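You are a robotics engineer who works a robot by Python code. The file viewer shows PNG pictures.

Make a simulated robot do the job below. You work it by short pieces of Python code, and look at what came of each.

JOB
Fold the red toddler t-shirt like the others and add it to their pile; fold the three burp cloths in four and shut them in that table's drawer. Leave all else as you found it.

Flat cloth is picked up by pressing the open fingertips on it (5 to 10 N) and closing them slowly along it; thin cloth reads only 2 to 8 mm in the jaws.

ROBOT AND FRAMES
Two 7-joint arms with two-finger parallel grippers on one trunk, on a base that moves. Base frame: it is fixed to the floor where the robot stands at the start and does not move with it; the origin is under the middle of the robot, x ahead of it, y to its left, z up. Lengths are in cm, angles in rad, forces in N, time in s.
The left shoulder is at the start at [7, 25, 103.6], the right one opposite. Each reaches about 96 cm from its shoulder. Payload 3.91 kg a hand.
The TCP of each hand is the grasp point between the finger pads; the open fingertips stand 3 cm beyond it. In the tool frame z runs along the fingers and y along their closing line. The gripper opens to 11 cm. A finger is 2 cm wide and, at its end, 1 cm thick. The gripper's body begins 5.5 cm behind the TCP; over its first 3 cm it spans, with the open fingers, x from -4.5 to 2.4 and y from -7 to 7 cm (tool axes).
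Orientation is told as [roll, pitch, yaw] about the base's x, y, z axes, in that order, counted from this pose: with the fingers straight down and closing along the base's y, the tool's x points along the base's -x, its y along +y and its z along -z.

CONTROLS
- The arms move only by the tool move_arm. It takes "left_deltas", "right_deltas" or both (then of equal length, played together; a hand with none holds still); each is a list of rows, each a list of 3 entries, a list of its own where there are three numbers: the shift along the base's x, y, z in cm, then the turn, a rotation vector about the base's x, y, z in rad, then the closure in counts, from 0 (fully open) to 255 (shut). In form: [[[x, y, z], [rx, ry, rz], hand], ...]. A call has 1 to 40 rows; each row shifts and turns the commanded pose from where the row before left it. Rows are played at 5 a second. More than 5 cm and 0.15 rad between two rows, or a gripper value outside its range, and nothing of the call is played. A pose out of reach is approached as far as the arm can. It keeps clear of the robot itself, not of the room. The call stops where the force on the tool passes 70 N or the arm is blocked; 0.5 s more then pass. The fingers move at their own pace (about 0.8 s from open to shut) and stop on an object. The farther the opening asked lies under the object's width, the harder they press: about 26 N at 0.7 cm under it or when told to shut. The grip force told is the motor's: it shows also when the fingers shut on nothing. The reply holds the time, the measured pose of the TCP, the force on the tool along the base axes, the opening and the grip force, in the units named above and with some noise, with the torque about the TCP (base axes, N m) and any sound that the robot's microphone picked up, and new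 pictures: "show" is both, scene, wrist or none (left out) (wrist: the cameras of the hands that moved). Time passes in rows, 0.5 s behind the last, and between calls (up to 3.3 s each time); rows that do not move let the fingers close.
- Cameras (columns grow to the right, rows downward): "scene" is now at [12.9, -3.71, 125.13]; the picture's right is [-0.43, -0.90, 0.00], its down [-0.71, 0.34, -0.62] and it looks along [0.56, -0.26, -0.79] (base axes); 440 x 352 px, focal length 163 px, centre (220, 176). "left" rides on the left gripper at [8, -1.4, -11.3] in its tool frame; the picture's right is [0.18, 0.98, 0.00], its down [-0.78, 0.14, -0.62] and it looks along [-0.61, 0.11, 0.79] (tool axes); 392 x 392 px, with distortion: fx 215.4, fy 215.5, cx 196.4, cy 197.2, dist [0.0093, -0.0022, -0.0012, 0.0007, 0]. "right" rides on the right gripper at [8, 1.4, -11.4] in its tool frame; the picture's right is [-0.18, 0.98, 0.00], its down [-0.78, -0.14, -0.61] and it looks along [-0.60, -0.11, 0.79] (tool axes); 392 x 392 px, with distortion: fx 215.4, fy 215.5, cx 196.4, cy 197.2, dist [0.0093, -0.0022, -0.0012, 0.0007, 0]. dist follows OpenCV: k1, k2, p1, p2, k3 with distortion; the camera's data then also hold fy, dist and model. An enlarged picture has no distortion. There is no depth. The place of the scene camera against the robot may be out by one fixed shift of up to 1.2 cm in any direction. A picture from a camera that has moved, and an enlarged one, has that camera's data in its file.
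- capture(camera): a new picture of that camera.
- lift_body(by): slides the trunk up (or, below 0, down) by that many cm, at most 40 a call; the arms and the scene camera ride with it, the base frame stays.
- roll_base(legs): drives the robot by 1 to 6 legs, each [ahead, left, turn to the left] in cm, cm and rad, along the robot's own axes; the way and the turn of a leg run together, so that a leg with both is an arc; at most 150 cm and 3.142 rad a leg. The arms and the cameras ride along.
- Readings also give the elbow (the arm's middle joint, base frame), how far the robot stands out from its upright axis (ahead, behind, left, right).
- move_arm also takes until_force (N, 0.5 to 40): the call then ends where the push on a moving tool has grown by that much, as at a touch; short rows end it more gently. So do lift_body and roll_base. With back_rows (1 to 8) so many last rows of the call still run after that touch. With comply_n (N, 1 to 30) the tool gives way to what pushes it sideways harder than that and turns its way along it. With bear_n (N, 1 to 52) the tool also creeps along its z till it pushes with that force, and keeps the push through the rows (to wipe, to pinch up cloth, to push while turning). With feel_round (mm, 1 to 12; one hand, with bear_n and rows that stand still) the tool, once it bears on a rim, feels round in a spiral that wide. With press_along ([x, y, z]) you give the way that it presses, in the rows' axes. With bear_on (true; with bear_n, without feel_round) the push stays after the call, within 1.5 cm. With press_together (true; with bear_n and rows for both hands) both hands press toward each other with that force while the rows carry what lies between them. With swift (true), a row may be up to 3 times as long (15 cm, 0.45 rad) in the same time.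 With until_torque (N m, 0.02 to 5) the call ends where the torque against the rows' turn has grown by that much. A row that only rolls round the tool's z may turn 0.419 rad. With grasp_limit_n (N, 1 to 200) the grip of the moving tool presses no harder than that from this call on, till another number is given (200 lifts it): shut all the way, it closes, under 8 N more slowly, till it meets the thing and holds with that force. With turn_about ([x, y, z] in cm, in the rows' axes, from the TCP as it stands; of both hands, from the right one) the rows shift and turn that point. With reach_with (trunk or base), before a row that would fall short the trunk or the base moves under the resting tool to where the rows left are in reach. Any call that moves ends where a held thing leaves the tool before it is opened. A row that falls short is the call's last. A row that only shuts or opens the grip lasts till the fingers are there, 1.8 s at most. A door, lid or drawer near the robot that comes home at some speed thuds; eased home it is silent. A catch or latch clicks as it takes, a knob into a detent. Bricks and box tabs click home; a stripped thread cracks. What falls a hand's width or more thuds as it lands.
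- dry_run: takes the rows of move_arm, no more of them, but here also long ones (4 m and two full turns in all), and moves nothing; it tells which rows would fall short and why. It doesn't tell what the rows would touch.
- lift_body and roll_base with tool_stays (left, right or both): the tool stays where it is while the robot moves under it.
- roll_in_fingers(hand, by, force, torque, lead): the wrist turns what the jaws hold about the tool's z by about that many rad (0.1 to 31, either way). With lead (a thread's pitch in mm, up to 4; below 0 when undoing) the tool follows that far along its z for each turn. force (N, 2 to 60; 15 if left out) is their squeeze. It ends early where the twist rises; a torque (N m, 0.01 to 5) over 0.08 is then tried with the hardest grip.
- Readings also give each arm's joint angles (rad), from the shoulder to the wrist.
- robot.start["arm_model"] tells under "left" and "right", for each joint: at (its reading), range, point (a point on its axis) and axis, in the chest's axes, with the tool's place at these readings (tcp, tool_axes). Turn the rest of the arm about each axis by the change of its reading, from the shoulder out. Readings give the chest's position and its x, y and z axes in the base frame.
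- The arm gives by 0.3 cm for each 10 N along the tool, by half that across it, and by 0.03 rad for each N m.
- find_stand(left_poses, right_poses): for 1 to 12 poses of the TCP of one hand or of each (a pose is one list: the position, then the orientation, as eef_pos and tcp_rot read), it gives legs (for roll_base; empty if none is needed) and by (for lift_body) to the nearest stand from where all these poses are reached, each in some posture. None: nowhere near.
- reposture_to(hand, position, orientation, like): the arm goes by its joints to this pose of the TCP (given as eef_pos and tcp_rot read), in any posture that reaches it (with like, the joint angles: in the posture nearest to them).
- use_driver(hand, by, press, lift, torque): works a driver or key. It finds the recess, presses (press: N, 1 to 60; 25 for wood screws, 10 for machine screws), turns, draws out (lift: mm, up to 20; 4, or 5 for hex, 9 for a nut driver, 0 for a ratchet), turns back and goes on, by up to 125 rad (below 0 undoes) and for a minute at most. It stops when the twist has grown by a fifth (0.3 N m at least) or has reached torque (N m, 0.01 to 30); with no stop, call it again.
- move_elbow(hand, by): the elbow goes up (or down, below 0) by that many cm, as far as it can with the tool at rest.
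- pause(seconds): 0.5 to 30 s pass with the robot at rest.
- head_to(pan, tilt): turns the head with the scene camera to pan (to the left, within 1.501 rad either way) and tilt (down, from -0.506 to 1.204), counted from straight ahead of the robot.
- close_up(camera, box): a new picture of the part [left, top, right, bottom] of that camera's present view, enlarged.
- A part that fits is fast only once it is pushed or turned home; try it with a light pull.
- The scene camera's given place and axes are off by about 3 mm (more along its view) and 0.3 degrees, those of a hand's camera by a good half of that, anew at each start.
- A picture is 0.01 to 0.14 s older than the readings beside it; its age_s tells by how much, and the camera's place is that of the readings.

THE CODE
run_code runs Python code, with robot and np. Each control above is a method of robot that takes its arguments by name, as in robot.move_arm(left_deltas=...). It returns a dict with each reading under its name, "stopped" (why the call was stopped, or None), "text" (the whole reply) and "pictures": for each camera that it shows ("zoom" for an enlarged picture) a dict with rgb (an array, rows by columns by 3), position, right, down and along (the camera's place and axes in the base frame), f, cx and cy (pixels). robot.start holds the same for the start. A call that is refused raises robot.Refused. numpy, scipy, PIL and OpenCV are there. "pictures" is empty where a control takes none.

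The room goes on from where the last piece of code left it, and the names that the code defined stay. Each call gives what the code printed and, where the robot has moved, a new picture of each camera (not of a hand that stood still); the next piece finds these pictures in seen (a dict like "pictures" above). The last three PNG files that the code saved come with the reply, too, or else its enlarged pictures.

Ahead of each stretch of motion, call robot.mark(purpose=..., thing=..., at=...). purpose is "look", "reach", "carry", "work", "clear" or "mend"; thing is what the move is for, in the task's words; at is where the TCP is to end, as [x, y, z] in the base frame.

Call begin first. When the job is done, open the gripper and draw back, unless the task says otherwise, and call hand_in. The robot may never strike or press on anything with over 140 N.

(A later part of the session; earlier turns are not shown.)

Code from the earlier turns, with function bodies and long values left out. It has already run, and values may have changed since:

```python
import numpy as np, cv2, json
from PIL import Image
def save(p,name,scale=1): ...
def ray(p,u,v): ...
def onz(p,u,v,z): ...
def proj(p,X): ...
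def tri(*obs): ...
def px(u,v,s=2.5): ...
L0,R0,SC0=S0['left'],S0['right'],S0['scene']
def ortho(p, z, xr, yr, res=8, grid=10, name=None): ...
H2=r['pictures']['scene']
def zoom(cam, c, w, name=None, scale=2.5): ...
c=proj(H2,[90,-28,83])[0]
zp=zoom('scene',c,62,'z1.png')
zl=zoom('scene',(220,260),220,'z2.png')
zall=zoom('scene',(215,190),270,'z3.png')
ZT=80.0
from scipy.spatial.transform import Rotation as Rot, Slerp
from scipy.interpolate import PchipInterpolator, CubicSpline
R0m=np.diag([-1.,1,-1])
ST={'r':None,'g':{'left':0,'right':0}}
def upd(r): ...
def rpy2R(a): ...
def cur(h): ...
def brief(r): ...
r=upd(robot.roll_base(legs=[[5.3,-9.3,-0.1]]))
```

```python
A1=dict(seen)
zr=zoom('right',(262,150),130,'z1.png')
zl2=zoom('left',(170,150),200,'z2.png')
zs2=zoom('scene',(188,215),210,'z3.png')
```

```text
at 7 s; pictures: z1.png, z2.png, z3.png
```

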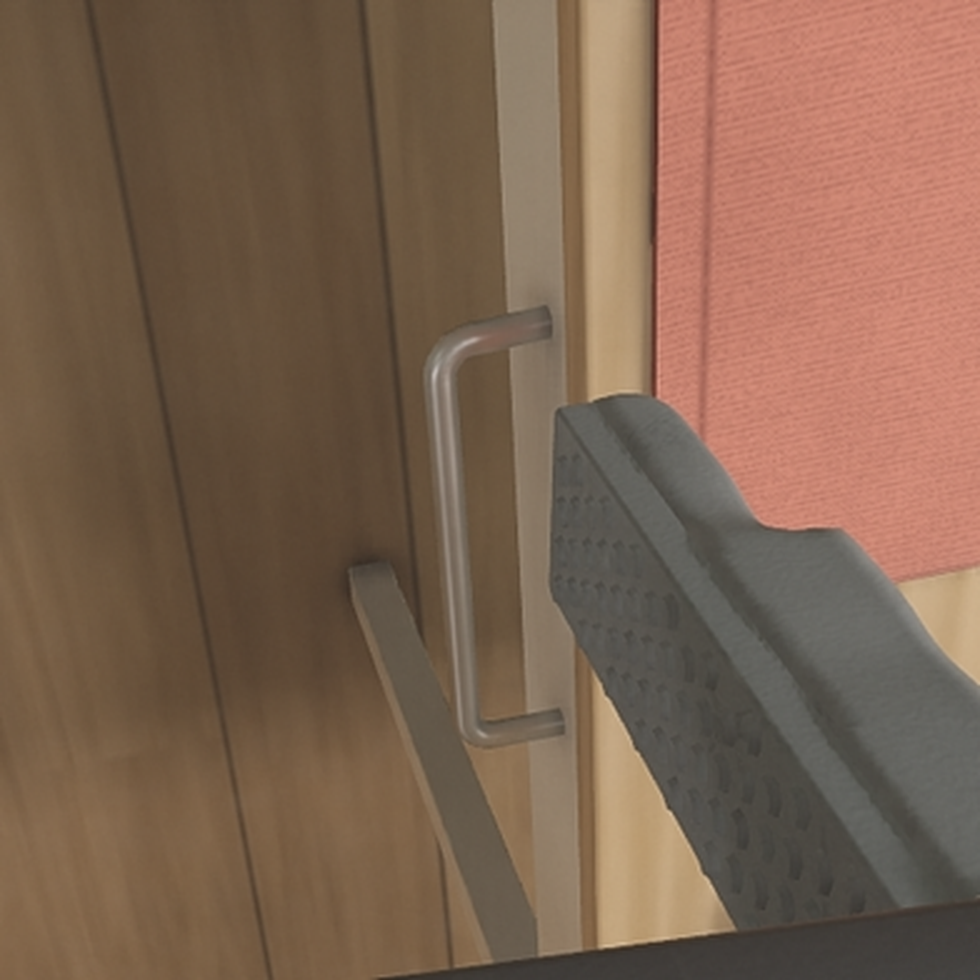

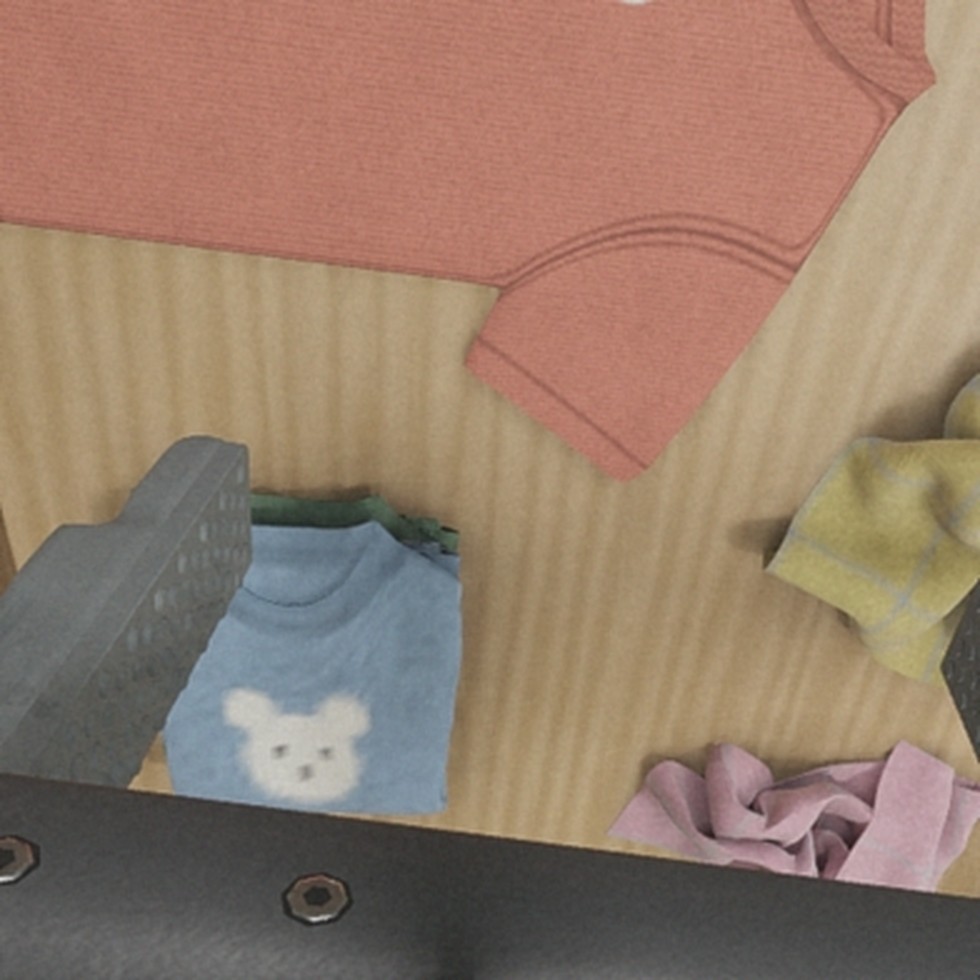

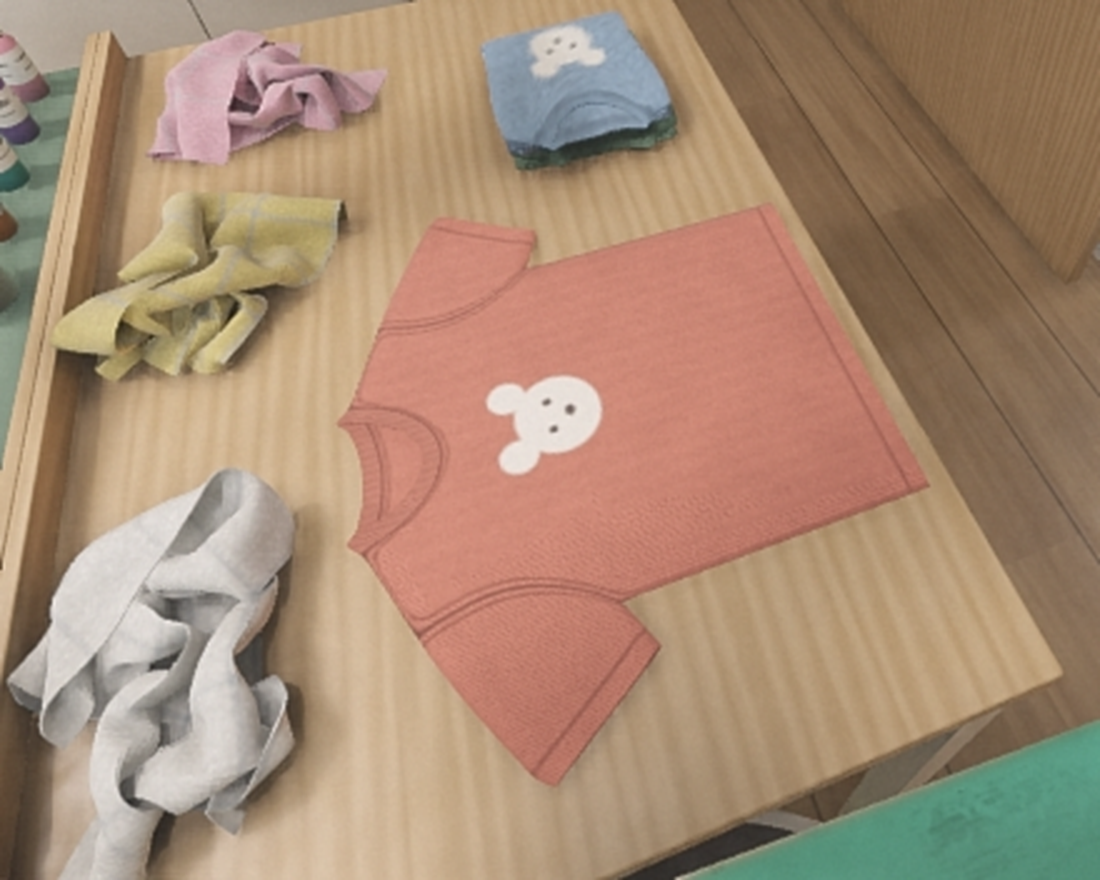

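```python
print('pile nose',tri((zp,*px(511,331)),(zl2,*px(306,772))))
print('pile collar L',tri((zp,*px(514,641)),(zl2,*px(374,520))))
print('pile sh L',tri((zp,*px(337,598)),(zl2,*px(461,575))))
print('pile far L',tri((zp,*px(248,338)),(zl2,*px(447,810))))
print('cuff',tri((zs2,*px(438,218)),(zl2,*px(628,484))),tri((zall,*px(470,221)),(zl2,*px(628,484))))
print('pit',tri((zs2,*px(527,268)),(zl2,*px(498,289))),tri((zall,*px(549,258)),(zl2,*px(498,289))))
print('col',tri((zs2,*px(338,423)),(zl2,*px(936,82))),tri((zall,*px(395,353)),(zl2,*px(936,82))))
print('handle bend',tri((zr,*px(445,350)),(R0,*px(510,432))))
for n,uv in dict(nearR=(1061,673),hemN=(929,486),hemF=(771,203),pitN=(624,601),pitF=(527,268),shN=(421,641),shF=(379,332),colN=(347,545),colF=(338,423),cuffNt=(553,785),cuffNb=(661,647),cuffFt=(438,218),cuffFb=(537,231)).items():
    print(n,onz(zs2,*px(*uv),80.3))
for n,uv in dict(pitF=(498,289),shF=(795,276),colF=(936,82),cuffFt=(628,484),cuffFb=(465,363)).items():
    print('L',n,onz(zl2,*px(*uv),80.3))
zw=zoom('scene',proj(A1['scene'],[46,11,82])[0],100,'z1.png')
```

```text
pile nose (array([ 94.47, -27.07,  84.46]), [0.59, 0.59])
pile collar L (array([ 78.59, -22.26,  84.14]), [0.57, 0.57])
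pile sh L (array([ 80.83, -18.08,  84.91]), [0.54, 0.54])
pile far L (array([ 96.82, -19.36,  84.37]), [0.71, 0.71])
cuff (array([ 77.54, -10.19,  80.92]), [0.54, 0.54]) (array([ 77.28, -10.09,  81.21]), [0.44, 0.44])
pit (array([ 68.83, -16.51,  80.39]), [0.32, 0.32]) (array([ 68.49, -16.7 ,  80.99]), [0.58, 0.58])
col (array([59.42,  0.87, 80.72]), [0.38, 0.38]) (array([59.3 ,  0.7 , 81.04]), [0.46, 0.46])
handle bend (array([ 59.36, -43.77,  72.  ]), [0.1, 0.1])
nearR [ 23.17 -39.65  80.3 ]
hemN [ 37.26 -38.73  80.3 ]
hemF [ 67.61 -40.31  80.3 ]
pitN [ 38.3  -15.46  80.3 ]
pitF [ 68.95 -16.84  80.3 ]
shN [41.1  -2.46 80.3 ]
shF [67.07 -3.63 80.3 ]
colN [49.51  1.17 80.3 ]
colF [59.61  0.58 80.3 ]
cuffNt [29.98 -8.19 80.3 ]
cuffNb [ 34.62 -16.73  80.3 ]
cuffFt [ 78.13 -10.7   80.3 ]
cuffFb [ 72.89 -18.82  80.3 ]
L pitF [ 68.83 -16.19  80.3 ]
L shF [67.31 -2.98 80.3 ]
L colF [59.49  1.38 80.3 ]
L cuffFt [77.85 -9.62 80.3 ]
L cuffFb [ 72.28 -17.72  80.3 ]
at 7 s; pictures: z1.png
```

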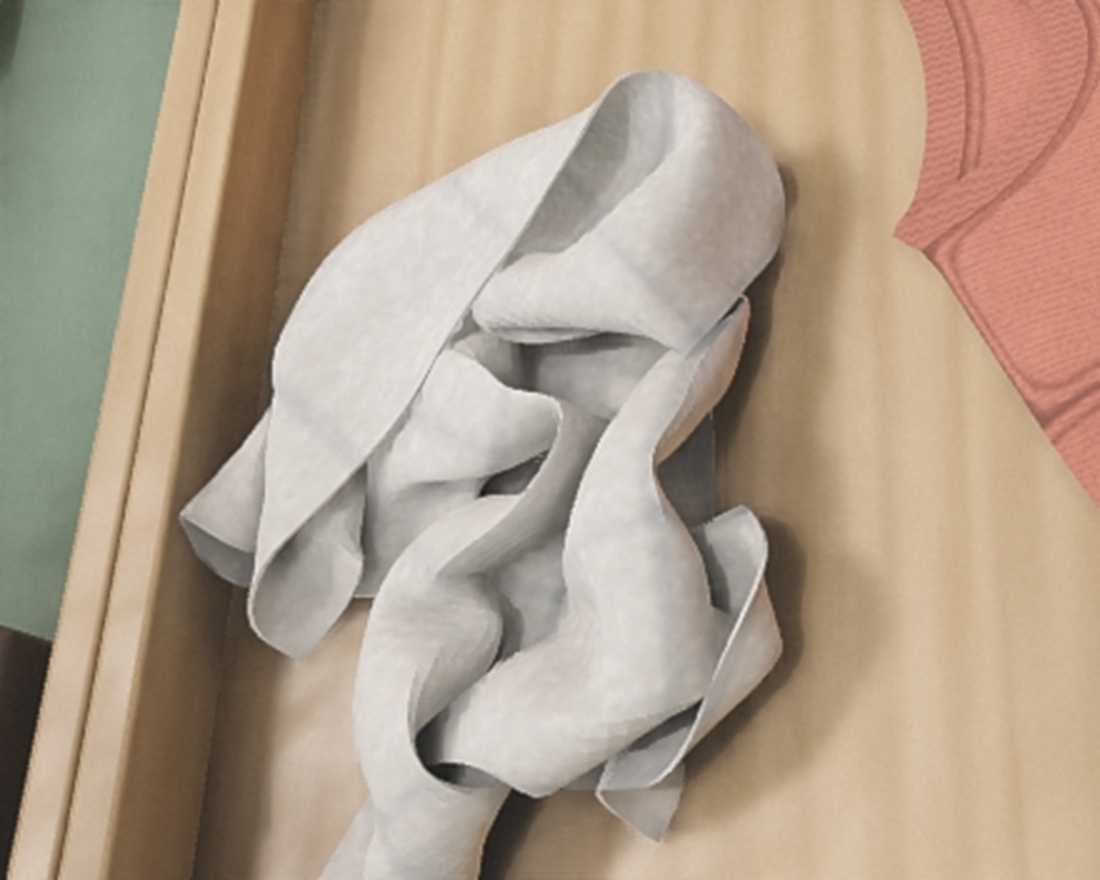

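```python
TA=np.array([0.9987,-0.0504,0]); TB=np.array([0.0504,0.9987,0]); UP=np.array([0,0,1.])
def ori(yaw,d=(1,0),t=0):
    d=np.array(d[:2],float); d/=np.linalg.norm(d)
    return Rot.from_rotvec(np.radians(t)*np.array([d[1],-d[0],0]))*Rot.from_euler('z',np.radians(yaw))
def fdir(R): return R.apply([0,0,-1.])
def cnt(w): return float(np.clip(255*(1-w/11.0),0,255))
def curtip(h):
    p,R=cur(h); return p+3*fdir(R),R
GW={'left':11.,'right':11.}
def sample(W,v=18,w=0.6,ramp=0.5,start=None,dur=None):
    """W: {hand:[(tip,R,width),...]}; returns {hand:[(tcp,R,width)]} at 5 Hz"""
    full={}
    for h,l in W.items():
        s=(start or {}).get(h) or (*curtip(h),GW[h])
        f=[s]
        for p,R,g in l:
            f.append((np.array(p,float) if p is not None else f[-1][0],R if R is not None else f[-1][1],g if g is not None else f[-1][2]))
        full[h]=f
    n=len(next(iter(full.values())))
    T=[0]
    for i in range(1,n):
        T.append(T[-1]+max(0.05,max(max(np.linalg.norm(f[i][0]-f[i-1][0])/v,(f[i][1]*f[i-1][1].inv()).magnitude()/w,abs(f[i][2]-f[i-1][2])/12) for f in full.values())))
    T=np.array(T); N=int(np.ceil((dur or (T[-1]+ramp))/0.2))
    while True:
        tt=(np.arange(N*10)+.5)/(N*10)*N*0.2; rp=min(ramp,N*0.1)
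        vel=np.minimum(1,np.minimum(tt,N*0.2-tt)/rp); u=np.cumsum(vel); u=u/u[-1]*T[-1]; u=np.minimum(u[9::10],T[-1])
        out={};ok=True
        for h,f in full.items():
            P=PchipInterpolator(T,np.array([a[0] for a in f]))(u)
            Rs=Slerp(T,Rot.concatenate([a[1] for a in f]))(u)
            G=np.interp(u,T,[a[2] for a in f])
            o=[(P[i]-3*fdir(Rs[i]),Rs[i],G[i]) for i in range(N)]
            prev=(f[0][0]-3*fdir(f[0][1]),f[0][1])
            for a in o:
                if np.linalg.norm(a[0]-prev[0])>4.8 or (a[1]*prev[1].inv()).magnitude()>0.145: ok=False
                prev=a
            out[h]=o
        if ok: return out
        N+=1
def torows(h,seq,s=None):
    p,R=s or cur(h); rows=[]
    for a in seq:
        rows.append([(a[0]-p).tolist(),(a[1]*R.inv()).as_rotvec().tolist(),int(round(cnt(a[2])))]); p,R=a[0],a[1]
    return rows
def play(S,show=None,quiet=False,**kw):
    rows={h:torows(h,s) for h,s in S.items()}
    N=len(next(iter(rows.values()))); k=int(np.ceil(N/40)); step=int(np.ceil(N/k))
    for i in range(0,N,step):
        a={h+'_deltas':r[i:i+step] for h,r in rows.items()}
        if show and i+step>=N: a['show']=show
        r=upd(robot.move_arm(**a,**kw))
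        for h in S: GW[h]=S[h][min(i+step,N)-1][2]
        if r['stopped']: break
    if not quiet or r['stopped']: brief(r)
    return r
def go(W,v=18,w=0.6,ramp=0.5,dur=None,**kw): return play(sample(W,v,w,ramp,dur=dur),**kw)
def dry(W,sub=3):
    # coarse rows through the way points
    a={}
    for h,l in W.items():
        p,R=curtip(h); seq=[]
        for q,Q,g in l:
            q=np.array(q,float) if q is not None else p; Q=Q if Q is not None else R
            sl=Slerp([0,1],Rot.concatenate([R,Q]))
            for k in range(1,sub+1):
                Rk=sl(k/sub); seq.append((p+(q-p)*k/sub-3*fdir(Rk),Rk,5))
            p,R=q,Q
        a[h+'_deltas']=torows(h,seq)
    r=robot.dry_run(**a); print(r['text']); return r
def V(*a): return np.array(a,float)
# shoulders
shN=V(41.1,-2.4,0); shF=V(67.2,-3.3,0)
nN=V(-0.44,0.9,0); nF=V(0.51,0.86,0)
gN=shN-1.5*nN+V(0,0,80); gF=shF-1.5*nF+V(0,0,80)
print(gN,gF)
yl,yr=-90+22,-90-26
W={'left':[(gN+8*UP,ori(yl),4),(gN,None,4),(V(41.7,1,121),None,0),(V(40.7,-18,105),ori(yl,TB,20),0),(V(39.9,-36,81.5),ori(yl,TB,35),0)],
   'right':[(gF+8*UP,ori(yr),4),(gF,None,4),(V(66.7,0,121),None,0),(V(65.7,-19.3,105),ori(yr,TB,20),0),(V(64.9,-37.3,81.5),ori(yr,TB,35),0)]}
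r=dry(W); print(r.keys())
```

```text
[41.76 -3.75 80.  ] [66.44 -4.59 80.  ]
left hand would fall short: row 15 (row 15: joint 2, 6 at its end (1 is at the shoulder); short by 7.5 cm and 0.07 rad; no clear posture reaches the last pose from here; it does with the base -7.1 cm ahead and -7.1 to the left; it does with the tool turned by [-0.489, -0.157, -0.122] rad about the base axes; with reach_with the robot looks for a place from which the rows are in reach)
right hand would fall short: row 2, 3, 4, 5, 6, 7, 8, 9, 10, 11, 12, 13, 14, 15 (row 2: joint 1, 2 at its end (1 is at the shoulder); short by 6.3 cm and 0.175 rad; another posture of the arm reaches the last pose; with reach_with the robot looks for a place from which the rows are in reach)
dict_keys(['stopped', 'text', 'left hand would fall short', 'right hand would fall short', 'pictures'])
at 7 s; pictures: scene
```

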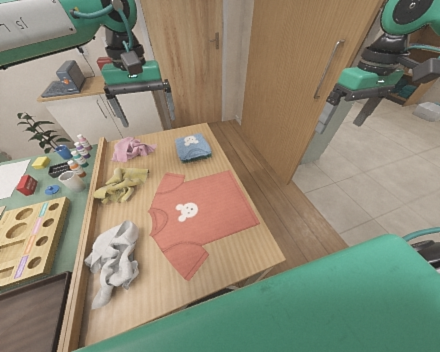

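```python
from scipy.optimize import least_squares
AM=robot.start['arm_model']
def rod(a,t):
    K=np.array([[0,-a[2],a[1]],[a[2],0,-a[0]],[-a[1],a[0],0]]); return np.eye(3)+np.sin(t)*K+(1-np.cos(t))*K@K
MD={h:dict(at=np.array(m['at']),rg=np.array(m['range']),pt=np.array(m['point']),ax=np.array([np.array(a)/np.linalg.norm(a) for a in m['axis']]),tcp=np.array(m['tcp']),R=np.array(m['tool_axes']).T) for h,m in AM.items()}
def chest(r=None):
    r=r or ST['r']; return np.array(r['chest position'],float),np.array(r['chest axes']).T
def chest_at(x,y,hd,z): return V(x+0.2,y-0.2,z),Rot.from_euler('z',hd).as_matrix()
def fk(h,q,C=None,jac=False):
    m=MD[h]; c,Rc=C or chest(); R=Rc.copy(); t=c.copy(); pts=[];axs=[]
    for i in range(7):
        pts.append(R@m['pt'][i]+t); axs.append(R@m['ax'][i])
        Ri=rod(m['ax'][i],q[i]-m['at'][i]); t=t+R@(m['pt'][i]-Ri@m['pt'][i]); R=R@Ri
    p=R@m['tcp']+t; Rt=R@m['R']@R0m
    if jac:
        J=np.array([np.r_[np.cross(axs[i],p-pts[i]),axs[i]] for i in range(7)]).T
        return p,Rt,np.array(pts),J
    return p,Rt,np.array(pts)
def ik(h,p,R,q0,C=None,it=60,nul=0.15):
    m=MD[h]; q=np.array(q0,float); lo,hi=m['rg'].T; mid=(lo+hi)/2; hw=(hi-lo)/2; Rm=R.as_matrix()
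    Wt=np.array([1,1,1,25,25,25.])
    for k in range(it):
        pp,Rt,pts,J=fk(h,q,C,True)
        e=np.r_[p-pp,Rot.from_matrix(Rm@Rt.T).as_rotvec()]*Wt; Jw=J*Wt[:,None]
        Jp=Jw.T@np.linalg.inv(Jw@Jw.T+1.0*np.eye(6))
        g=-((q-mid)/hw)**7
        dq=Jp@e+(nul if k<it-8 else 0)*(np.eye(7)-Jp@Jw)@g
        dq*=min(1,0.25/np.abs(dq).max())
        q=np.clip(q+dq,lo+.02,hi-.02)
    pp,Rt,pts=fk(h,q,C)
    return q,np.linalg.norm(p-pp),Rot.from_matrix(Rm@Rt.T).magnitude(),pts
def track(h,wps,q0,C=None,sub=4,verbose=True):
    q=np.array(q0,float); prev=None; worst=0
    for tip,R,*_ in wps:
        R=R if R is not None else prev[1]; tip=np.array(tip,float) if tip is not None else prev[0]
        if prev is None: q,e,a,pts=ik(h,tip-3*fdir(R),R,q,C)
        else:
            sl=Slerp([0,1],Rot.concatenate([prev[1],R]))
            for k in range(1,sub+1):
                Rk=sl(k/sub); q,e,a,pts=ik(h,prev[0]+(tip-prev[0])*k/sub-3*fdir(Rk),Rk,q,C,it=25); worst=max(worst,e)
        prev=(tip,R); worst=max(worst,e)
        if verbose: print(h,tip,'q',q,'err %.1f %.2f'%(e,a),'elbow',pts[3].round(0))
    return q,worst
def Q(h): return np.array(ST['r'][h+'_joint angles'])
for h in MD: print(fk(h,Q(h))[0],cur(h)[0])
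rng=np.random.default_rng(0)
for h,tip in(('left',V(50,5,82)),('right',V(50,-28,82))):
    sol=[]
    for k in range(25):
        q,e,a,pts=ik(h,tip+3*UP,ori(0),rng.uniform(*MD[h]['rg'].T),it=120)
        if e<.1 and all(np.abs(q-s).max()>.5 for s in sol): sol.append(q); print(h,q,pts[3])
```

```text
[ 62.23 -11.42 118.55] [ 62.59 -11.62 118.31]
[ 40.58 -55.76 118.78] [ 40.89 -55.93 118.51]
left [ 1.26  0.87 -1.63  2.18 -1.91  1.45 -1.71] [ 43.19  41.04 109.26]
right [ 1.31  0.7  -1.66  2.05  1.28 -1.44  1.28] [ 37.56 -62.48 109.45]
at 7 s; pictures: none, as the robot has not moved
```

```python
seeds={'left':[[1.26,0.87,-1.63,2.18,-1.91,1.45,-1.71],[1.26,0.87,-1.63,2.18,1.23,-1.45,1.43]],
       'right':[[1.31,0.7,-1.66,2.05,1.28,-1.44,1.28],[1.31,0.7,-1.66,2.05,-1.86,1.44,-1.86]]}
for h,tip in(('left',V(50,5,82)),('right',V(50,-28,82))):
    for s in seeds[h]:
        q=np.array(s)
        for y in (0,30,-30):
            q,e,a,pts=ik(h,tip+3*UP,ori(y),q); print(h,y,q,round(e,2),pts[3])
for h in W:
    for s in seeds[h]:
        track(h,[(W[h][0][0],ori(0))]+W[h],s); print()
```

```text
left 0 [ 1.32  0.87 -1.7   2.18 -1.89  1.41 -1.69] 0.0 [ 43.67  40.9  110.6 ]
left 30 [ 1.32  0.87 -1.69  2.18 -1.89  1.41 -1.17] 0.0 [ 43.66  40.9  110.57]
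left -30 [ 1.38  0.86 -1.77  2.18 -1.87  1.37 -2.2 ] 0.0 [ 44.19  40.68 112.12]
left 0 [ 1.29  0.87 -1.66  2.18  1.24 -1.43  1.44] 0.0 [ 43.39  40.99 109.82]
left 30 [ 1.26  0.87 -1.63  2.18  1.24 -1.44  1.96] 0.0 [ 43.22  41.03 109.33]
left -30 [ 1.31  0.87 -1.69  2.18  1.25 -1.41  0.92] 0.0 [ 43.62  40.92 110.47]
right 0 [ 1.34  0.7  -1.69  2.05  1.29 -1.42  1.28] 0.0 [ 37.79 -62.44 110.15]
right 30 [ 1.36  0.69 -1.71  2.05  1.29 -1.41  0.76] 0.0 [ 37.95 -62.41 110.63]
right -30 [ 1.32  0.7  -1.67  2.05  1.28 -1.43  1.8 ] 0.0 [ 37.63 -62.47 109.65]
right 0 [ 1.38  0.69 -1.73  2.05 -1.84  1.39 -1.85] 0.0 [ 38.14 -62.36 111.24]
right 30 [ 1.44  0.68 -1.8   2.05 -1.81  1.34 -2.36] 0.0 [ 38.69 -62.13 112.97]
right -30 [ 1.38  0.69 -1.74  2.05 -1.84  1.39 -1.33] 0.0 [ 38.17 -62.35 111.32]
left [41.76 -3.75 88.  ] q [ 1.5   0.6  -1.76  2.34 -1.77  1.45 -1.28] err 0.0 0.00 elbow [ 50.  32. 115.]
left [41.76 -3.75 88.  ] q [ 1.59  0.58 -1.85  2.34 -1.75  1.37 -2.45] err 0.0 0.00 elbow [ 51.  31. 118.]
left [41.76 -3.75 80.  ] q [ 1.45  0.56 -1.96  2.27 -1.95  1.3  -2.45] err 0.0 0.00 elbow [ 51.  31. 113.]
left [ 41.7   1.  121. ] q [ 2.12  0.73 -1.37  2.17 -0.9   1.77 -2.68] err 0.0 0.00 elbow [ 43.  37. 134.]
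left [ 40.7 -18.  105. ] q [ 2.04  0.   -1.74  1.89 -1.07  1.62 -2.45] err 0.0 0.00 elbow [ 50.   9. 135.]
left [ 39.9 -36.   81.5] q [ 1.26 -0.38 -1.81  1.02 -1.68  1.98 -2.58] err 11.6 0.19 elbow [ 47.  -6. 106.]

left [41.76 -3.75 88.  ] q [ 1.48  0.61 -1.74  2.34  1.36 -1.47  1.86] err 0.0 0.00 elbow [ 50.  32. 114.]
left [41.76 -3.75 88.  ] q [ 1.54  0.6  -1.8   2.34  1.38 -1.41  0.68] err 0.0 0.00 elbow [ 51.  32. 116.]
left [41.76 -3.75 80.  ] q [ 1.32  0.6  -1.82  2.27  1.15 -1.41  0.64] err 0.0 0.00 elbow [ 49.  32. 109.]
left [ 41.7   1.  121. ] q [ 2.25  0.74 -1.51  2.17  2.28 -1.7   0.4 ] err 0.0 0.00 elbow [ 41.  38. 137.]
left [ 40.7 -18.  105. ] q [ 2.08 -0.01 -1.77  1.89  2.1  -1.58  0.67] err 0.0 0.00 elbow [ 49.   9. 137.]
left [ 39.9 -36.   81.5] q [ 1.26 -0.38 -1.81  1.02  1.45 -1.99  0.56] err 11.6 0.19 elbow [ 47.  -6. 106.]

right [66.44 -4.59 88.  ] q [ 1.48 -0.   -1.65  1.23  1.52 -1.46  1.14] err 0.0 0.00 elbow [ 49. -37. 114.]
right [66.44 -4.59 88.  ] q [ 1.39 -0.   -1.51  1.23  1.38 -1.57  2.98] err 0.0 0.17 elbow [ 49. -37. 111.]
right [66.44 -4.59 80.  ] q [ 0.88 -0.17 -0.89  1.16  0.59 -1.84  2.85] err 0.0 0.00 elbow [ 41. -30.  94.]
right [ 66.7   0.  121. ] q [ 2.   -0.2  -1.55  0.84  1.94 -1.8   2.98] err 0.0 0.03 elbow [ 45. -29. 134.]
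right [ 65.7 -19.3 105. ] q [ 2.03  0.44 -2.03  1.58  2.23 -1.07  2.83] err 0.0 0.00 elbow [ 41. -54. 133.]
right [ 64.9 -37.3  81.5] q [ 1.33  0.85 -1.68  1.48  2.04 -0.98  2.31] err 0.0 0.00 elbow [ 33. -67. 111.]

right [66.44 -4.59 88.  ] q [ 1.51 -0.01 -1.7   1.23 -1.58  1.43 -2.  ] err 0.0 0.00 elbow [ 49. -37. 115.]
right [66.44 -4.59 88.  ] q [ 1.53 -0.01 -1.72  1.23 -1.56  1.41  0.02] err 0.0 0.00 elbow [ 49. -37. 116.]
right [66.44 -4.59 80.  ] q [ 1.39 -0.03 -1.74  1.16 -1.67  1.35 -0.  ] err 0.0 0.00 elbow [ 49. -36. 110.]
right [ 66.7   0.  121. ] q [ 2.07 -0.2  -1.7   0.84 -1.05  1.73 -0.16] err 0.0 0.00 elbow [ 44. -29. 136.]
right [ 65.7 -19.3 105. ] q [ 1.79  0.5  -1.68  1.58 -1.19  1.27 -0.18] err 0.0 0.00 elbow [ 43. -56. 125.]
right [ 64.9 -37.3  81.5] q [ 1.23  0.86 -1.53  1.48 -1.19  1.05 -0.8 ] err 0.0 0.00 elbow [ 32. -67. 109.]
at 7 s; pictures: none, as the robot has not moved
```

```python
def flipW(yf,yn,tl):
    far=[(gF+8*UP,ori(yf),4),(gF,None,4),(V(66.7,0,121),ori(yf,TB,15),0),(V(65.7,-19.3,105),ori(yf,TB,25),0),(V(64.9,-37.3,81.5),ori(yf,TB,tl),0)]
    near=[(gN+8*UP,ori(yn),4),(gN,None,4),(V(41.7,1,121),ori(yn,TB,20),0),(V(40.7,-18,105),ori(yn,TB,25),0),(V(39.9,-36,81.5),ori(yn,TB,tl),0)]
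    return far,near
far,near=flipW(-116,-68,35)
for hd in (-0.35,-0.5,-0.65):
    C=chest_at(5.06,-9.52,hd,117.6); print('--',hd)
    track('left',[(far[0][0],ori(-40))]+far,seeds['left'][0],C)
    track('right',[(near[0][0],ori(-20))]+near,seeds['right'][0],C)
```

```text
-- -0.35
left [66.44 -4.59 88.  ] q [ 1.51  0.89 -1.69  1.85 -1.66  1.42 -2.52] err 0.0 0.00 elbow [ 55.  30. 116.]
left [66.44 -4.59 88.  ] q [ 1.65  0.87 -1.88  1.85 -1.59  1.32 -2.98] err 0.0 0.86 elbow [ 56.  30. 119.]
left [66.44 -4.59 80.  ] q [ 1.66  0.78 -2.12  1.79 -1.61  1.09 -2.98] err 0.0 0.84 elbow [ 57.  27. 119.]
left [ 66.7   0.  121. ] q [ 1.91  0.75 -1.4   1.58 -1.29  1.99 -2.98] err 4.8 0.95 elbow [ 56.  26. 128.]
left [ 65.7 -19.3 105. ] q [ 1.73  0.31 -1.62  1.42 -1.48  1.99 -2.98] err 0.7 0.73 elbow [ 60.   8. 124.]
left [ 64.9 -37.3  81.5] q [ 1.33 -0.38 -2.    0.21 -1.66  1.83 -2.98] err 8.3 1.22 elbow [ 48. -16. 108.]
right [41.76 -3.75 88.  ] q [ 1.49 -0.17 -1.72  1.82  1.46 -1.46  2.  ] err 0.0 0.00 elbow [ 43. -41. 114.]
right [41.76 -3.75 88.  ] q [ 1.43 -0.16 -1.68  1.82  1.42 -1.52  2.83] err 0.0 0.00 elbow [ 42. -41. 112.]
right [41.76 -3.75 80.  ] q [ 1.11 -0.13 -1.64  1.75  1.13 -1.64  2.72] err 0.0 0.00 elbow [ 39. -41. 100.]
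right [ 41.7   1.  121. ] q [ 2.1  -0.06 -1.38  1.71  2.14 -1.28  2.67] err 0.0 0.00 elbow [ 36. -43. 138.]
right [ 40.7 -18.  105. ] q [ 1.99  0.46 -1.77  2.19  1.98 -0.93  2.46] err 0.0 0.00 elbow [ 29. -62. 132.]
right [ 39.9 -36.   81.5] q [ 1.24  0.97 -1.7   2.08  1.7  -0.89  1.76] err 0.0 0.00 elbow [ 13. -73. 110.]
-- -0.5
left [66.44 -4.59 88.  ] q [ 1.46  1.12 -1.64  1.97 -1.68  1.43 -2.48] err 0.0 0.00 elbow [ 57.  31. 115.]
left [66.44 -4.59 88.  ] q [ 1.68  1.1  -1.92  1.97 -1.62  1.32 -2.98] err 0.0 0.82 elbow [ 57.  30. 119.]
left [66.44 -4.59 80.  ] q [ 1.75  0.99 -2.25  1.9  -1.65  1.05 -2.98] err 0.0 0.78 elbow [ 59.  27. 121.]
left [ 66.7   0.  121. ] q [ 1.97  0.96 -1.44  1.69 -1.23  1.99 -2.98] err 5.4 0.89 elbow [ 58.  26. 127.]
left [ 65.7 -19.3 105. ] q [ 1.74  0.52 -1.62  1.58 -1.44  1.99 -2.98] err 1.0 0.64 elbow [ 63.   8. 123.]
left [ 64.9 -37.3  81.5] q [ 1.42 -0.15 -1.94  0.66 -1.57  1.83 -2.98] err 0.0 0.87 elbow [ 53. -16. 111.]
right [41.76 -3.75 88.  ] q [ 1.45 -0.3  -1.7   1.72  1.44 -1.5   1.89] err 0.0 0.00 elbow [ 39. -41. 113.]
right [41.76 -3.75 88.  ] q [ 1.4  -0.3  -1.67  1.72  1.41 -1.54  2.72] err 0.0 0.00 elbow [ 38. -41. 111.]
right [41.76 -3.75 80.  ] q [ 1.11 -0.27 -1.68  1.66  1.13 -1.63  2.62] err 0.0 0.00 elbow [ 35. -40. 101.]
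right [ 41.7   1.  121. ] q [ 2.11 -0.19 -1.35  1.62  2.16 -1.29  2.56] err 0.0 0.00 elbow [ 33. -42. 138.]
right [ 40.7 -18.  105. ] q [ 1.9   0.31 -1.67  2.09  1.99 -1.    2.38] err 0.0 0.00 elbow [ 26. -61. 130.]
right [ 39.9 -36.   81.5] q [ 1.24  0.77 -1.67  1.96  1.73 -0.97  1.72] err 0.0 0.00 elbow [ 11. -72. 108.]
-- -0.65
left [66.44 -4.59 88.  ] q [ 1.36  1.36 -1.56  2.07 -1.7   1.43 -2.47] err 0.0 0.00 elbow [ 57.  31. 116.]
left [66.44 -4.59 88.  ] q [ 1.56  1.35 -1.78  2.07 -1.68  1.38 -2.98] err 0.0 0.81 elbow [ 58.  31. 117.]
left [66.44 -4.59 80.  ] q [ 1.76  1.25 -2.24  2.01 -1.74  1.1  -2.98] err 0.0 0.76 elbow [ 60.  28. 119.]
left [ 66.7   0.  121. ] q [ 2.1   1.17 -1.55  1.79 -1.17  1.99 -2.98] err 6.1 0.86 elbow [ 60.  26. 126.]
left [ 65.7 -19.3 105. ] q [ 1.76  0.74 -1.64  1.72 -1.41  1.99 -2.98] err 1.2 0.56 elbow [ 65.   8. 123.]
left [ 64.9 -37.3  81.5] q [ 1.44  0.12 -1.9   0.94 -1.55  1.82 -2.98] err 0.0 0.70 elbow [ 59. -15. 112.]
right [41.76 -3.75 88.  ] q [ 1.38 -0.38 -1.67  1.64  1.39 -1.56  1.77] err 2.5 0.04 elbow [ 34. -42. 111.]
right [41.76 -3.75 88.  ] q [ 1.33 -0.38 -1.65  1.64  1.36 -1.6   2.6 ] err 2.3 0.04 elbow [ 34. -42. 109.]
right [41.76 -3.75 80.  ] q [ 1.05 -0.38 -1.68  1.58  1.1  -1.66  2.51] err 0.4 0.01 elbow [ 31. -39. 100.]
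right [ 41.7   1.  121. ] q [ 2.15 -0.31 -1.34  1.53  2.21 -1.28  2.45] err 0.0 0.00 elbow [ 29. -41. 139.]
right [ 40.7 -18.  105. ] q [ 1.83  0.16 -1.61  1.98  1.99 -1.07  2.29] err 0.0 0.00 elbow [ 24. -60. 128.]
right [ 39.9 -36.   81.5] q [ 1.22  0.58 -1.63  1.85  1.75 -1.05  1.66] err 0.0 0.00 elbow [  9. -69. 106.]
at 7 s; pictures: none, as the robot has not moved
```

```python
yf,yn=64,112
robot.mark(purpose='reach',thing='red t-shirt shoulders',at=(gF+13*UP).tolist())
r=upd(robot.roll_base(legs=[[0,0,-0.37]],tool_stays='left')); brief(r)
r=upd(robot.head_to(pan=0.28,tilt=0.95))
r=go({'left':[(gF+10*UP,ori(yf),4.2)]})
qr,_=track('right',[(gN+10*UP,ori(0)),(gN+10*UP,ori(yn))],seeds['right'][0])
robot.mark(purpose='reach',thing='red t-shirt shoulders',at=(gN+13*UP).tolist())
try:
    r=upd(robot.reposture_to(hand='right',position=(gN+13*UP).tolist(),orientation=[0,0,np.radians(yn)],like=qr.tolist())); brief(r)
except robot.Refused as e: print('refused',e)
```

```text
t 10.5 stopped None base [5.11, -9.73, -0.477] chest z 117.52
  left [62.54, -11.9, 118.28] [0.007, -0.002, -0.112] F [0.2, 0.1, 0.2] w 10.99 gf 0.0 q [ 2.03  0.87 -1.63  1.87 -1.2   1.77 -1.75] elb [57.81, 24.19, 129.61]
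  right [21.52, -65.89, 118.48] [0.004, -0.005, -0.47] F [-0.1, -0.3, -0.1] w 10.99 gf 0.1 q [ 0.08  2.06  0.21  2.08  2.13 -1.55  0.54] elb [-15.88, -66.53, 136.91]
t 15.5 stopped None base [5.11, -9.73, -0.475] chest z 117.47
  left [66.28, -4.53, 93.0] [0.0, -0.003, 1.114] F [0.2, 0.3, 0.2] w 4.3 gf 0.1 q [ 1.72  1.08 -1.9   1.97 -1.59  1.36 -0.67] elb [56.51, 30.51, 119.79]
  right [21.57, -65.84, 118.5] [0.004, -0.005, -0.468] F [0.1, 0.1, 0.0] w 10.99 gf 0.1 q [ 0.08  2.06  0.21  2.08  2.13 -1.56  0.54] elb [-15.88, -66.53, 136.91]
   ["left joints allow a turn about the tool's z of: [2.269, -3.665]"]
right [41.76 -3.75 90.  ] q [ 1.53 -0.29 -1.69  1.74  1.51 -1.47  1.56] err 0.0 0.00 elbow [ 39. -41. 116.]
right [41.76 -3.75 90.  ] q [ 1.55 -0.29 -1.7   1.74  1.53 -1.45 -0.39] err 0.0 0.00 elbow [ 39. -40. 116.]
t 22.1 stopped None base [5.11, -9.73, -0.475] chest z 117.21
  left [66.38, -4.45, 93.0] [0.0, -0.002, 1.114] F [0.2, 0.2, -0.1] w 4.3 gf 0.1 q [ 1.72  1.08 -1.89  1.98 -1.58  1.37 -0.66] elb [56.49, 30.61, 119.69]
  right [41.82, -3.81, 93.01] [0.0, 0.0, 1.956] F [-0.1, -0.2, -0.3] w 10.99 gf 0.0 q [ 1.55 -0.29 -1.69  1.76  1.53 -1.46 -0.38] elb [39.3, -40.6, 116.31]
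at 22 s; pictures: scene, right, left
```

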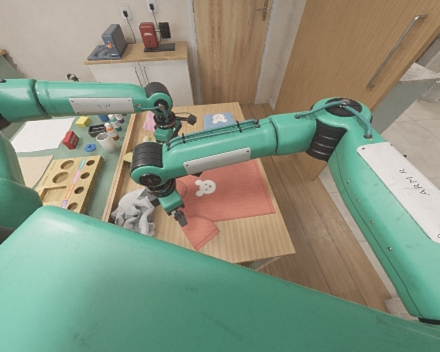

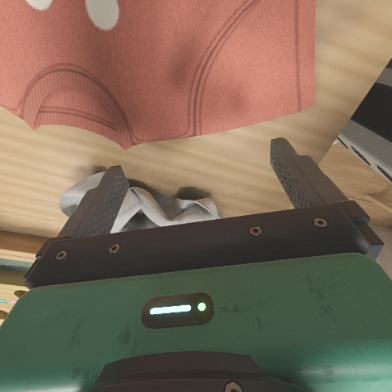

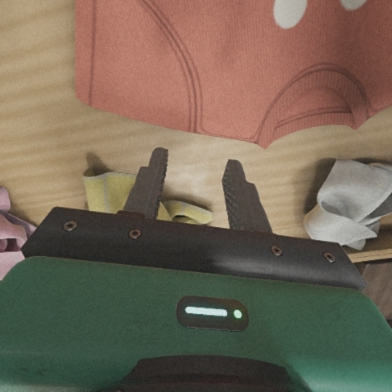

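```python
def foot(tip,R,w):
    X=R.apply([-1.,0,0]);Y=R.apply([0,1.,0]); o=[]
    for s in(1,-1):
        o.append(np.array([tip+s*(w/2+a)*Y+b*X for a,b in((0,-1),(1,-1),(1,1),(0,1))]))
    return o
def overlay(p,polys=(),pts=(),name='ov.png',scale=2.5):
    im=cv2.resize(p['rgb'],None,fx=scale,fy=scale,interpolation=cv2.INTER_CUBIC)
    for P in polys:
        uv=(proj(p,np.array(P))+.5)*scale-.5; cv2.polylines(im,[np.round(uv).astype(np.int32)],True,(0,0,255),1,cv2.LINE_AA)
    for P in pts:
        uv=(proj(p,np.array(P))[0]+.5)*scale-.5; cv2.drawMarker(im,tuple(int(round(a)) for a in uv),(0,160,0),cv2.MARKER_CROSS,12,1)
    Image.fromarray(im).save(name)
overlay(seen['left'],foot(gF+.3*UP,ori(yf),4.2),[shF+80.3*UP],'a.png')
overlay(seen['right'],foot(gN+.3*UP,ori(yn),4.2),[shN+80.3*UP],'b.png')
B1=dict(seen)
print(tri((seen['left'],263,148),(seen['right'],33,128)),tri((seen['left'],356,129),(seen['right'],127,150)))
print(seen['scene']['position'])
```

```text
(array([59.6 ,  0.77, 80.45]), [0.05, 0.05]) (array([49.31,  1.39, 80.32]), [0.07, 0.07])
[ 17.75 -13.48 138.35]
at 22 s; pictures: a.png, b.png
```

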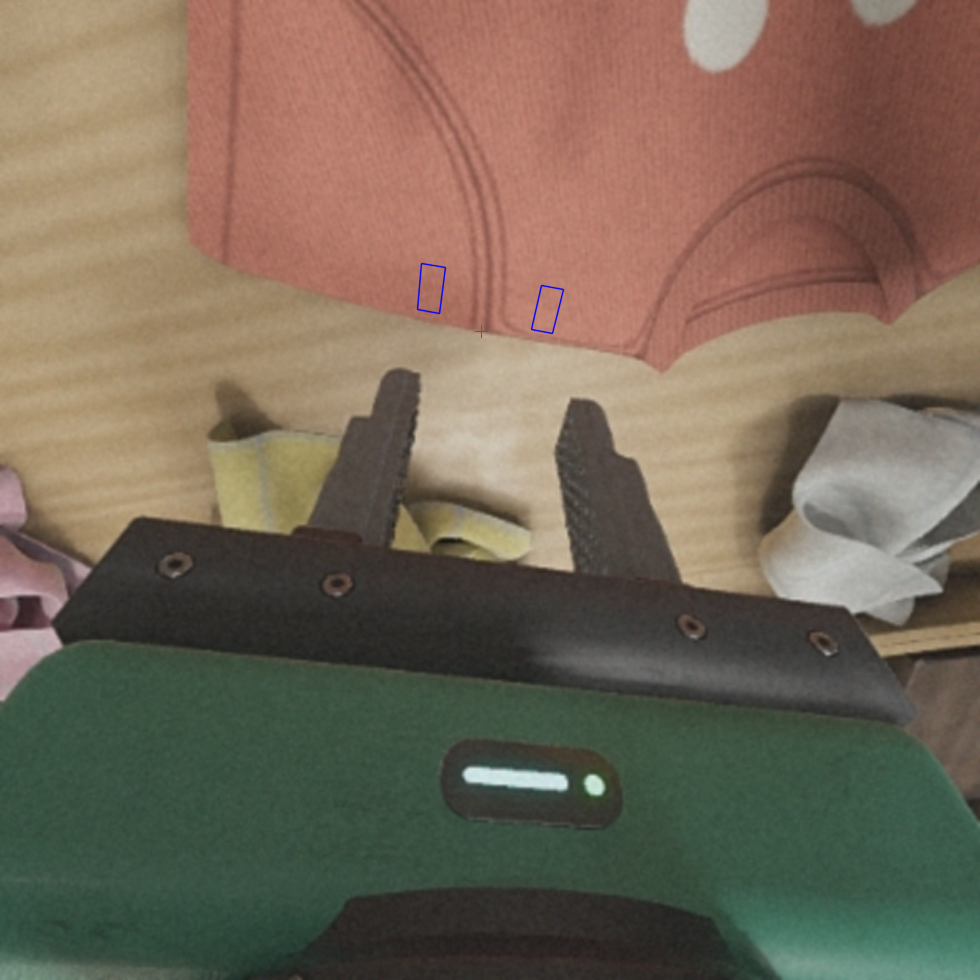

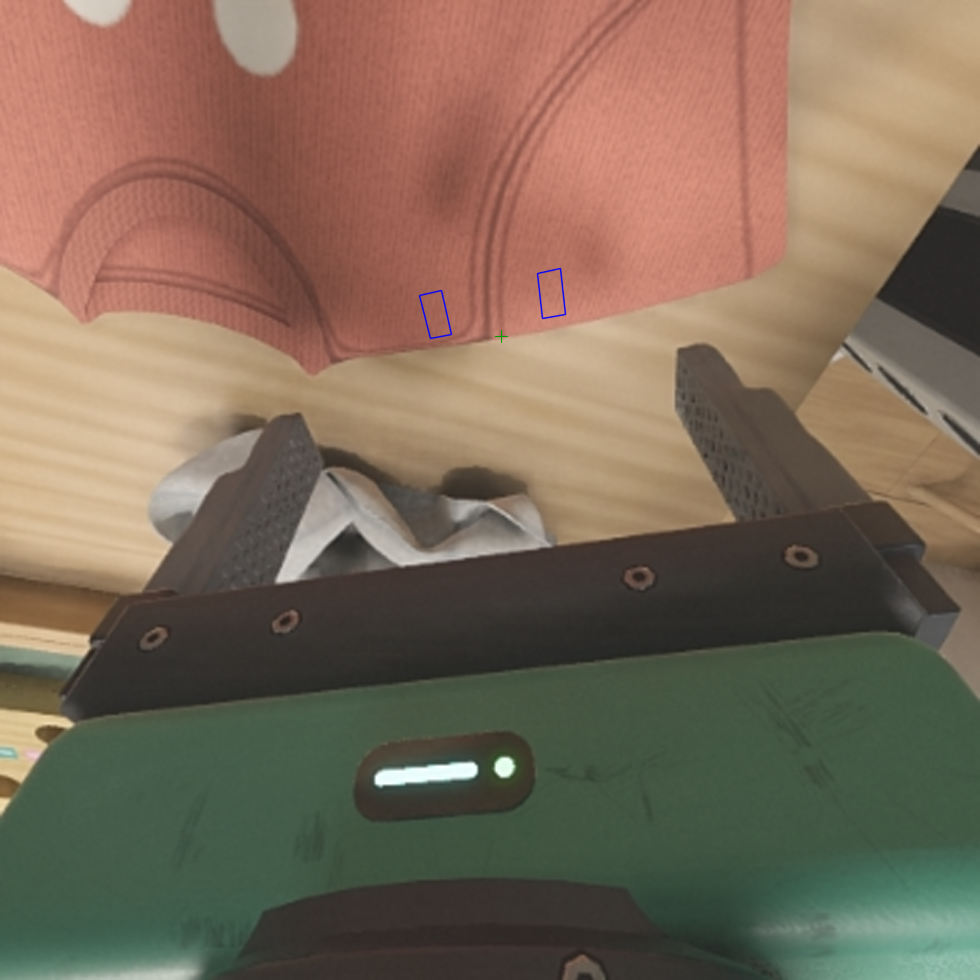

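```python
robot.mark(purpose='reach',thing='red t-shirt shoulders',at=(gN+3*UP).tolist())
r=go({'left':[(gF+1.1*UP,ori(yf),4.2)],'right':[(gN+1.1*UP,ori(yn),4.2)]},v=12)
Z3=[0,0,0]
def press(hs,F=7,n=6,**kw):
    r=upd(robot.move_arm(**{h+'_deltas':[[Z3,Z3,int(round(cnt(GW[h])))]]*n for h in hs},bear_n=F,**kw)); brief(r); return r
def shut(hs,F=7,step=0.55,pre=0,**kw):
    n=int(np.ceil(max(GW[h] for h in hs)/step))
    a={h+'_deltas':[[Z3,Z3,int(round(cnt(GW[h])))]]*pre+[[Z3,Z3,int(round(cnt(GW[h]*(1-(i+1)/n))))] for i in range(n)]+[[Z3,Z3,255]] for h in hs}
    r=upd(robot.move_arm(**a,**({'bear_n':F} if F else {}),**kw))
    for h in hs: GW[h]=0.
    brief(r); return r
r=press(['left','right'])
```

```text
t 24.6 stopped None base [5.11, -9.73, -0.475] chest z 117.57
  left [66.41, -4.7, 84.17] [0.0, -0.001, 1.122] F [-0.1, 0.0, 0.2] w 4.3 gf 0.0 q [ 1.57  1.03 -1.96  1.91 -1.71  1.21 -0.63] elb [57.58, 28.8, 116.9]
  right [41.66, -3.72, 84.09] [0.0, 0.002, 1.955] F [0.0, 0.0, -0.5] w 4.19 gf 0.0 q [ 1.43 -0.31 -1.86  1.7   1.4  -1.35 -0.39] elb [39.01, -39.71, 111.8]
   ["left joints allow a turn about the tool's z of: [2.269, -3.665]", "right joints allow a turn about the tool's z of: [3.665, -2.618]"]
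t 26.0 stopped None base [5.11, -9.73, -0.475] chest z 117.6
  left [66.41, -4.71, 83.41] [-0.001, 0.0, 1.122] F [-0.2, 1.1, 7.7] w 4.19 gf 0.1 q [ 1.56  1.02 -1.96  1.9  -1.72  1.19 -0.64] elb [57.72, 28.6, 116.51]
  right [41.68, -3.7, 83.48] [-0.001, 0.004, 1.957] F [0.4, -0.1, 7.6] w 4.19 gf 0.1 q [ 1.42 -0.31 -1.87  1.69  1.39 -1.34 -0.39] elb [38.98, -39.59, 111.4]
   ["left joints allow a turn about the tool's z of: [2.269, -3.665]", "right joints allow a turn about the tool's z of: [3.665, -2.618]"]
at 26 s; pictures: scene, right, left
```

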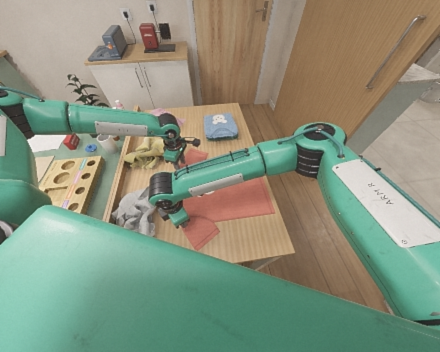

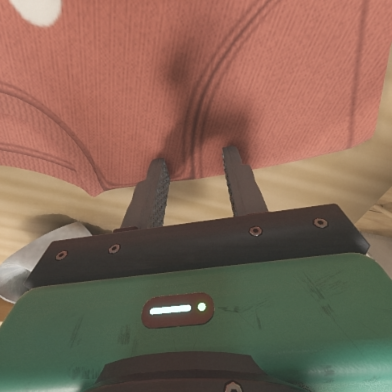

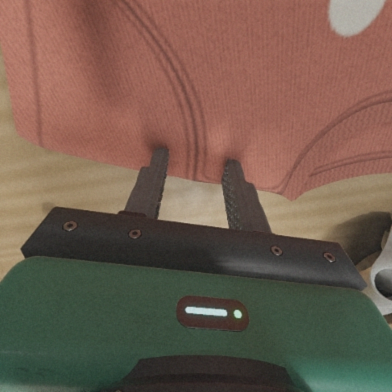

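```python
r=shut(['left','right'])
zoom('left',(196,170),130,'a.png',2);zoom('right',(196,170),130,'b.png',2);
```

```text
t 29.3 stopped stopped in row 7 (right hand): the held thing left the tool; the commanded pose is now the measured one base [5.12, -9.73, -0.475] chest z 117.56
  left [66.39, -4.69, 83.45] [0.007, 0.007, 1.119] F [-2.0, -0.2, 2.3] w 0.62 gf 1.4 q [ 1.56  1.03 -1.96  1.9  -1.71  1.2  -0.65] elb [57.61, 28.71, 116.51]
  right [41.87, -3.72, 83.58] [-0.002, 0.0, 1.956] F [2.1, 0.2, 1.3] w 0.6 gf 1.0 q [ 1.42 -0.31 -1.86  1.69  1.39 -1.34 -0.4 ] elb [38.98, -39.7, 111.4]
   ["left joints allow a turn about the tool's z of: [2.269, -3.665]", "right joints allow a turn about the tool's z of: [3.665, -2.618]", 'stopped in row 7 (right hand): the held thing left the tool; the commanded pose is now the measured one']
at 30 s; pictures: scene, right, left, a.png, b.png
```

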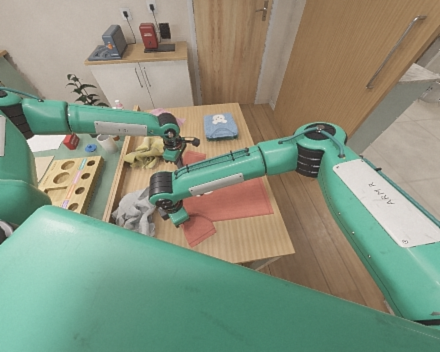

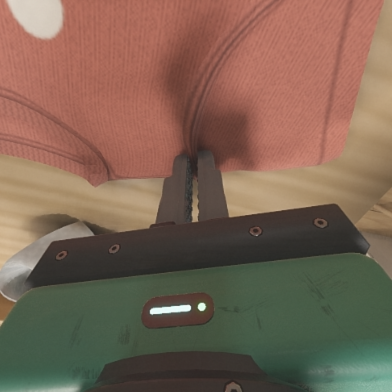

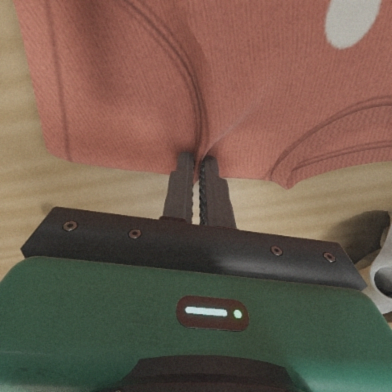

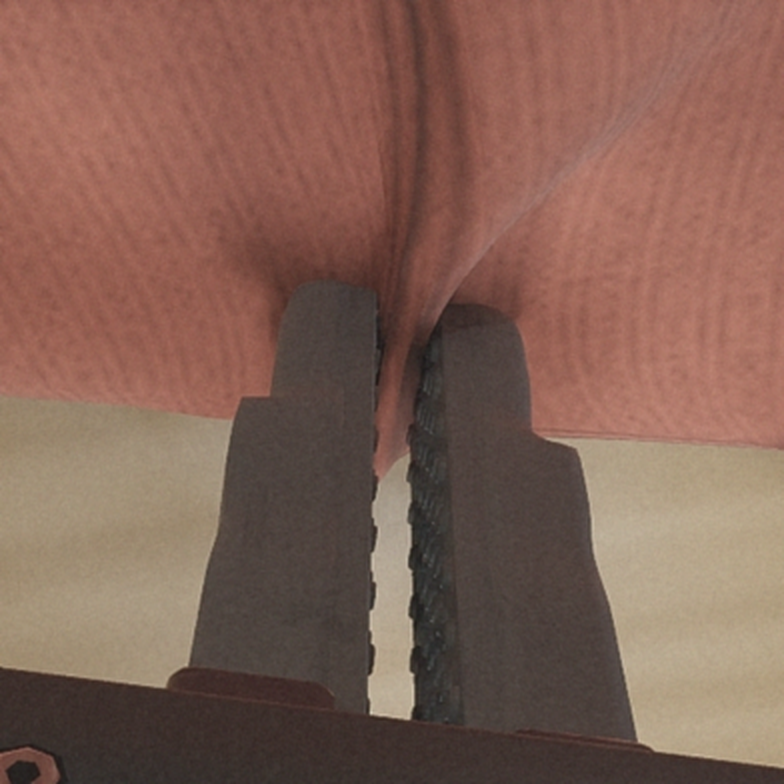

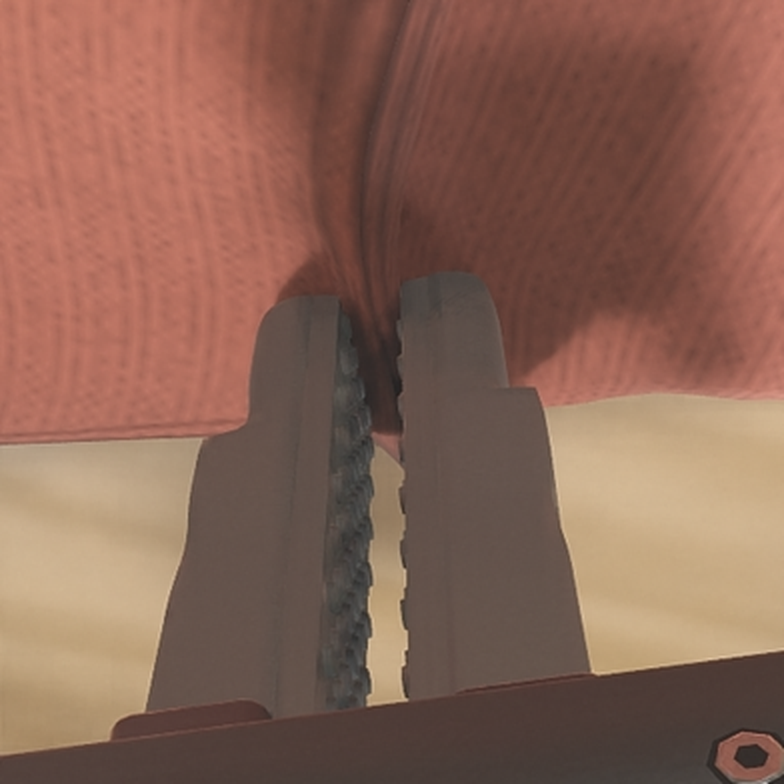

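```python
r=upd(robot.move_arm(left_deltas=[[Z3,Z3,255]]*2,right_deltas=[[Z3,Z3,255]]*2)); brief(r)
zoom('left',(196,170),130,'a.png',2);zoom('right',(196,170),130,'b.png',2);
```

```text
t 30.1 stopped None base [5.11, -9.74, -0.475] chest z 117.59
  left [66.37, -4.66, 83.45] [0.002, 0.007, 1.119] F [-3.0, 0.6, 2.4] w 0.37 gf 19.2 q [ 1.56  1.03 -1.96  1.9  -1.71  1.19 -0.64] elb [57.61, 28.8, 116.49]
  right [41.87, -3.71, 83.56] [-0.004, 0.002, 1.955] F [3.2, 0.1, 1.7] w 0.39 gf 20.2 q [ 1.42 -0.31 -1.87  1.69  1.39 -1.34 -0.39] elb [38.98, -39.7, 111.4]
   ["left joints allow a turn about the tool's z of: [2.269, -3.665]", "right joints allow a turn about the tool's z of: [3.665, -2.618]"]
at 30 s; pictures: scene, a.png, b.png
```

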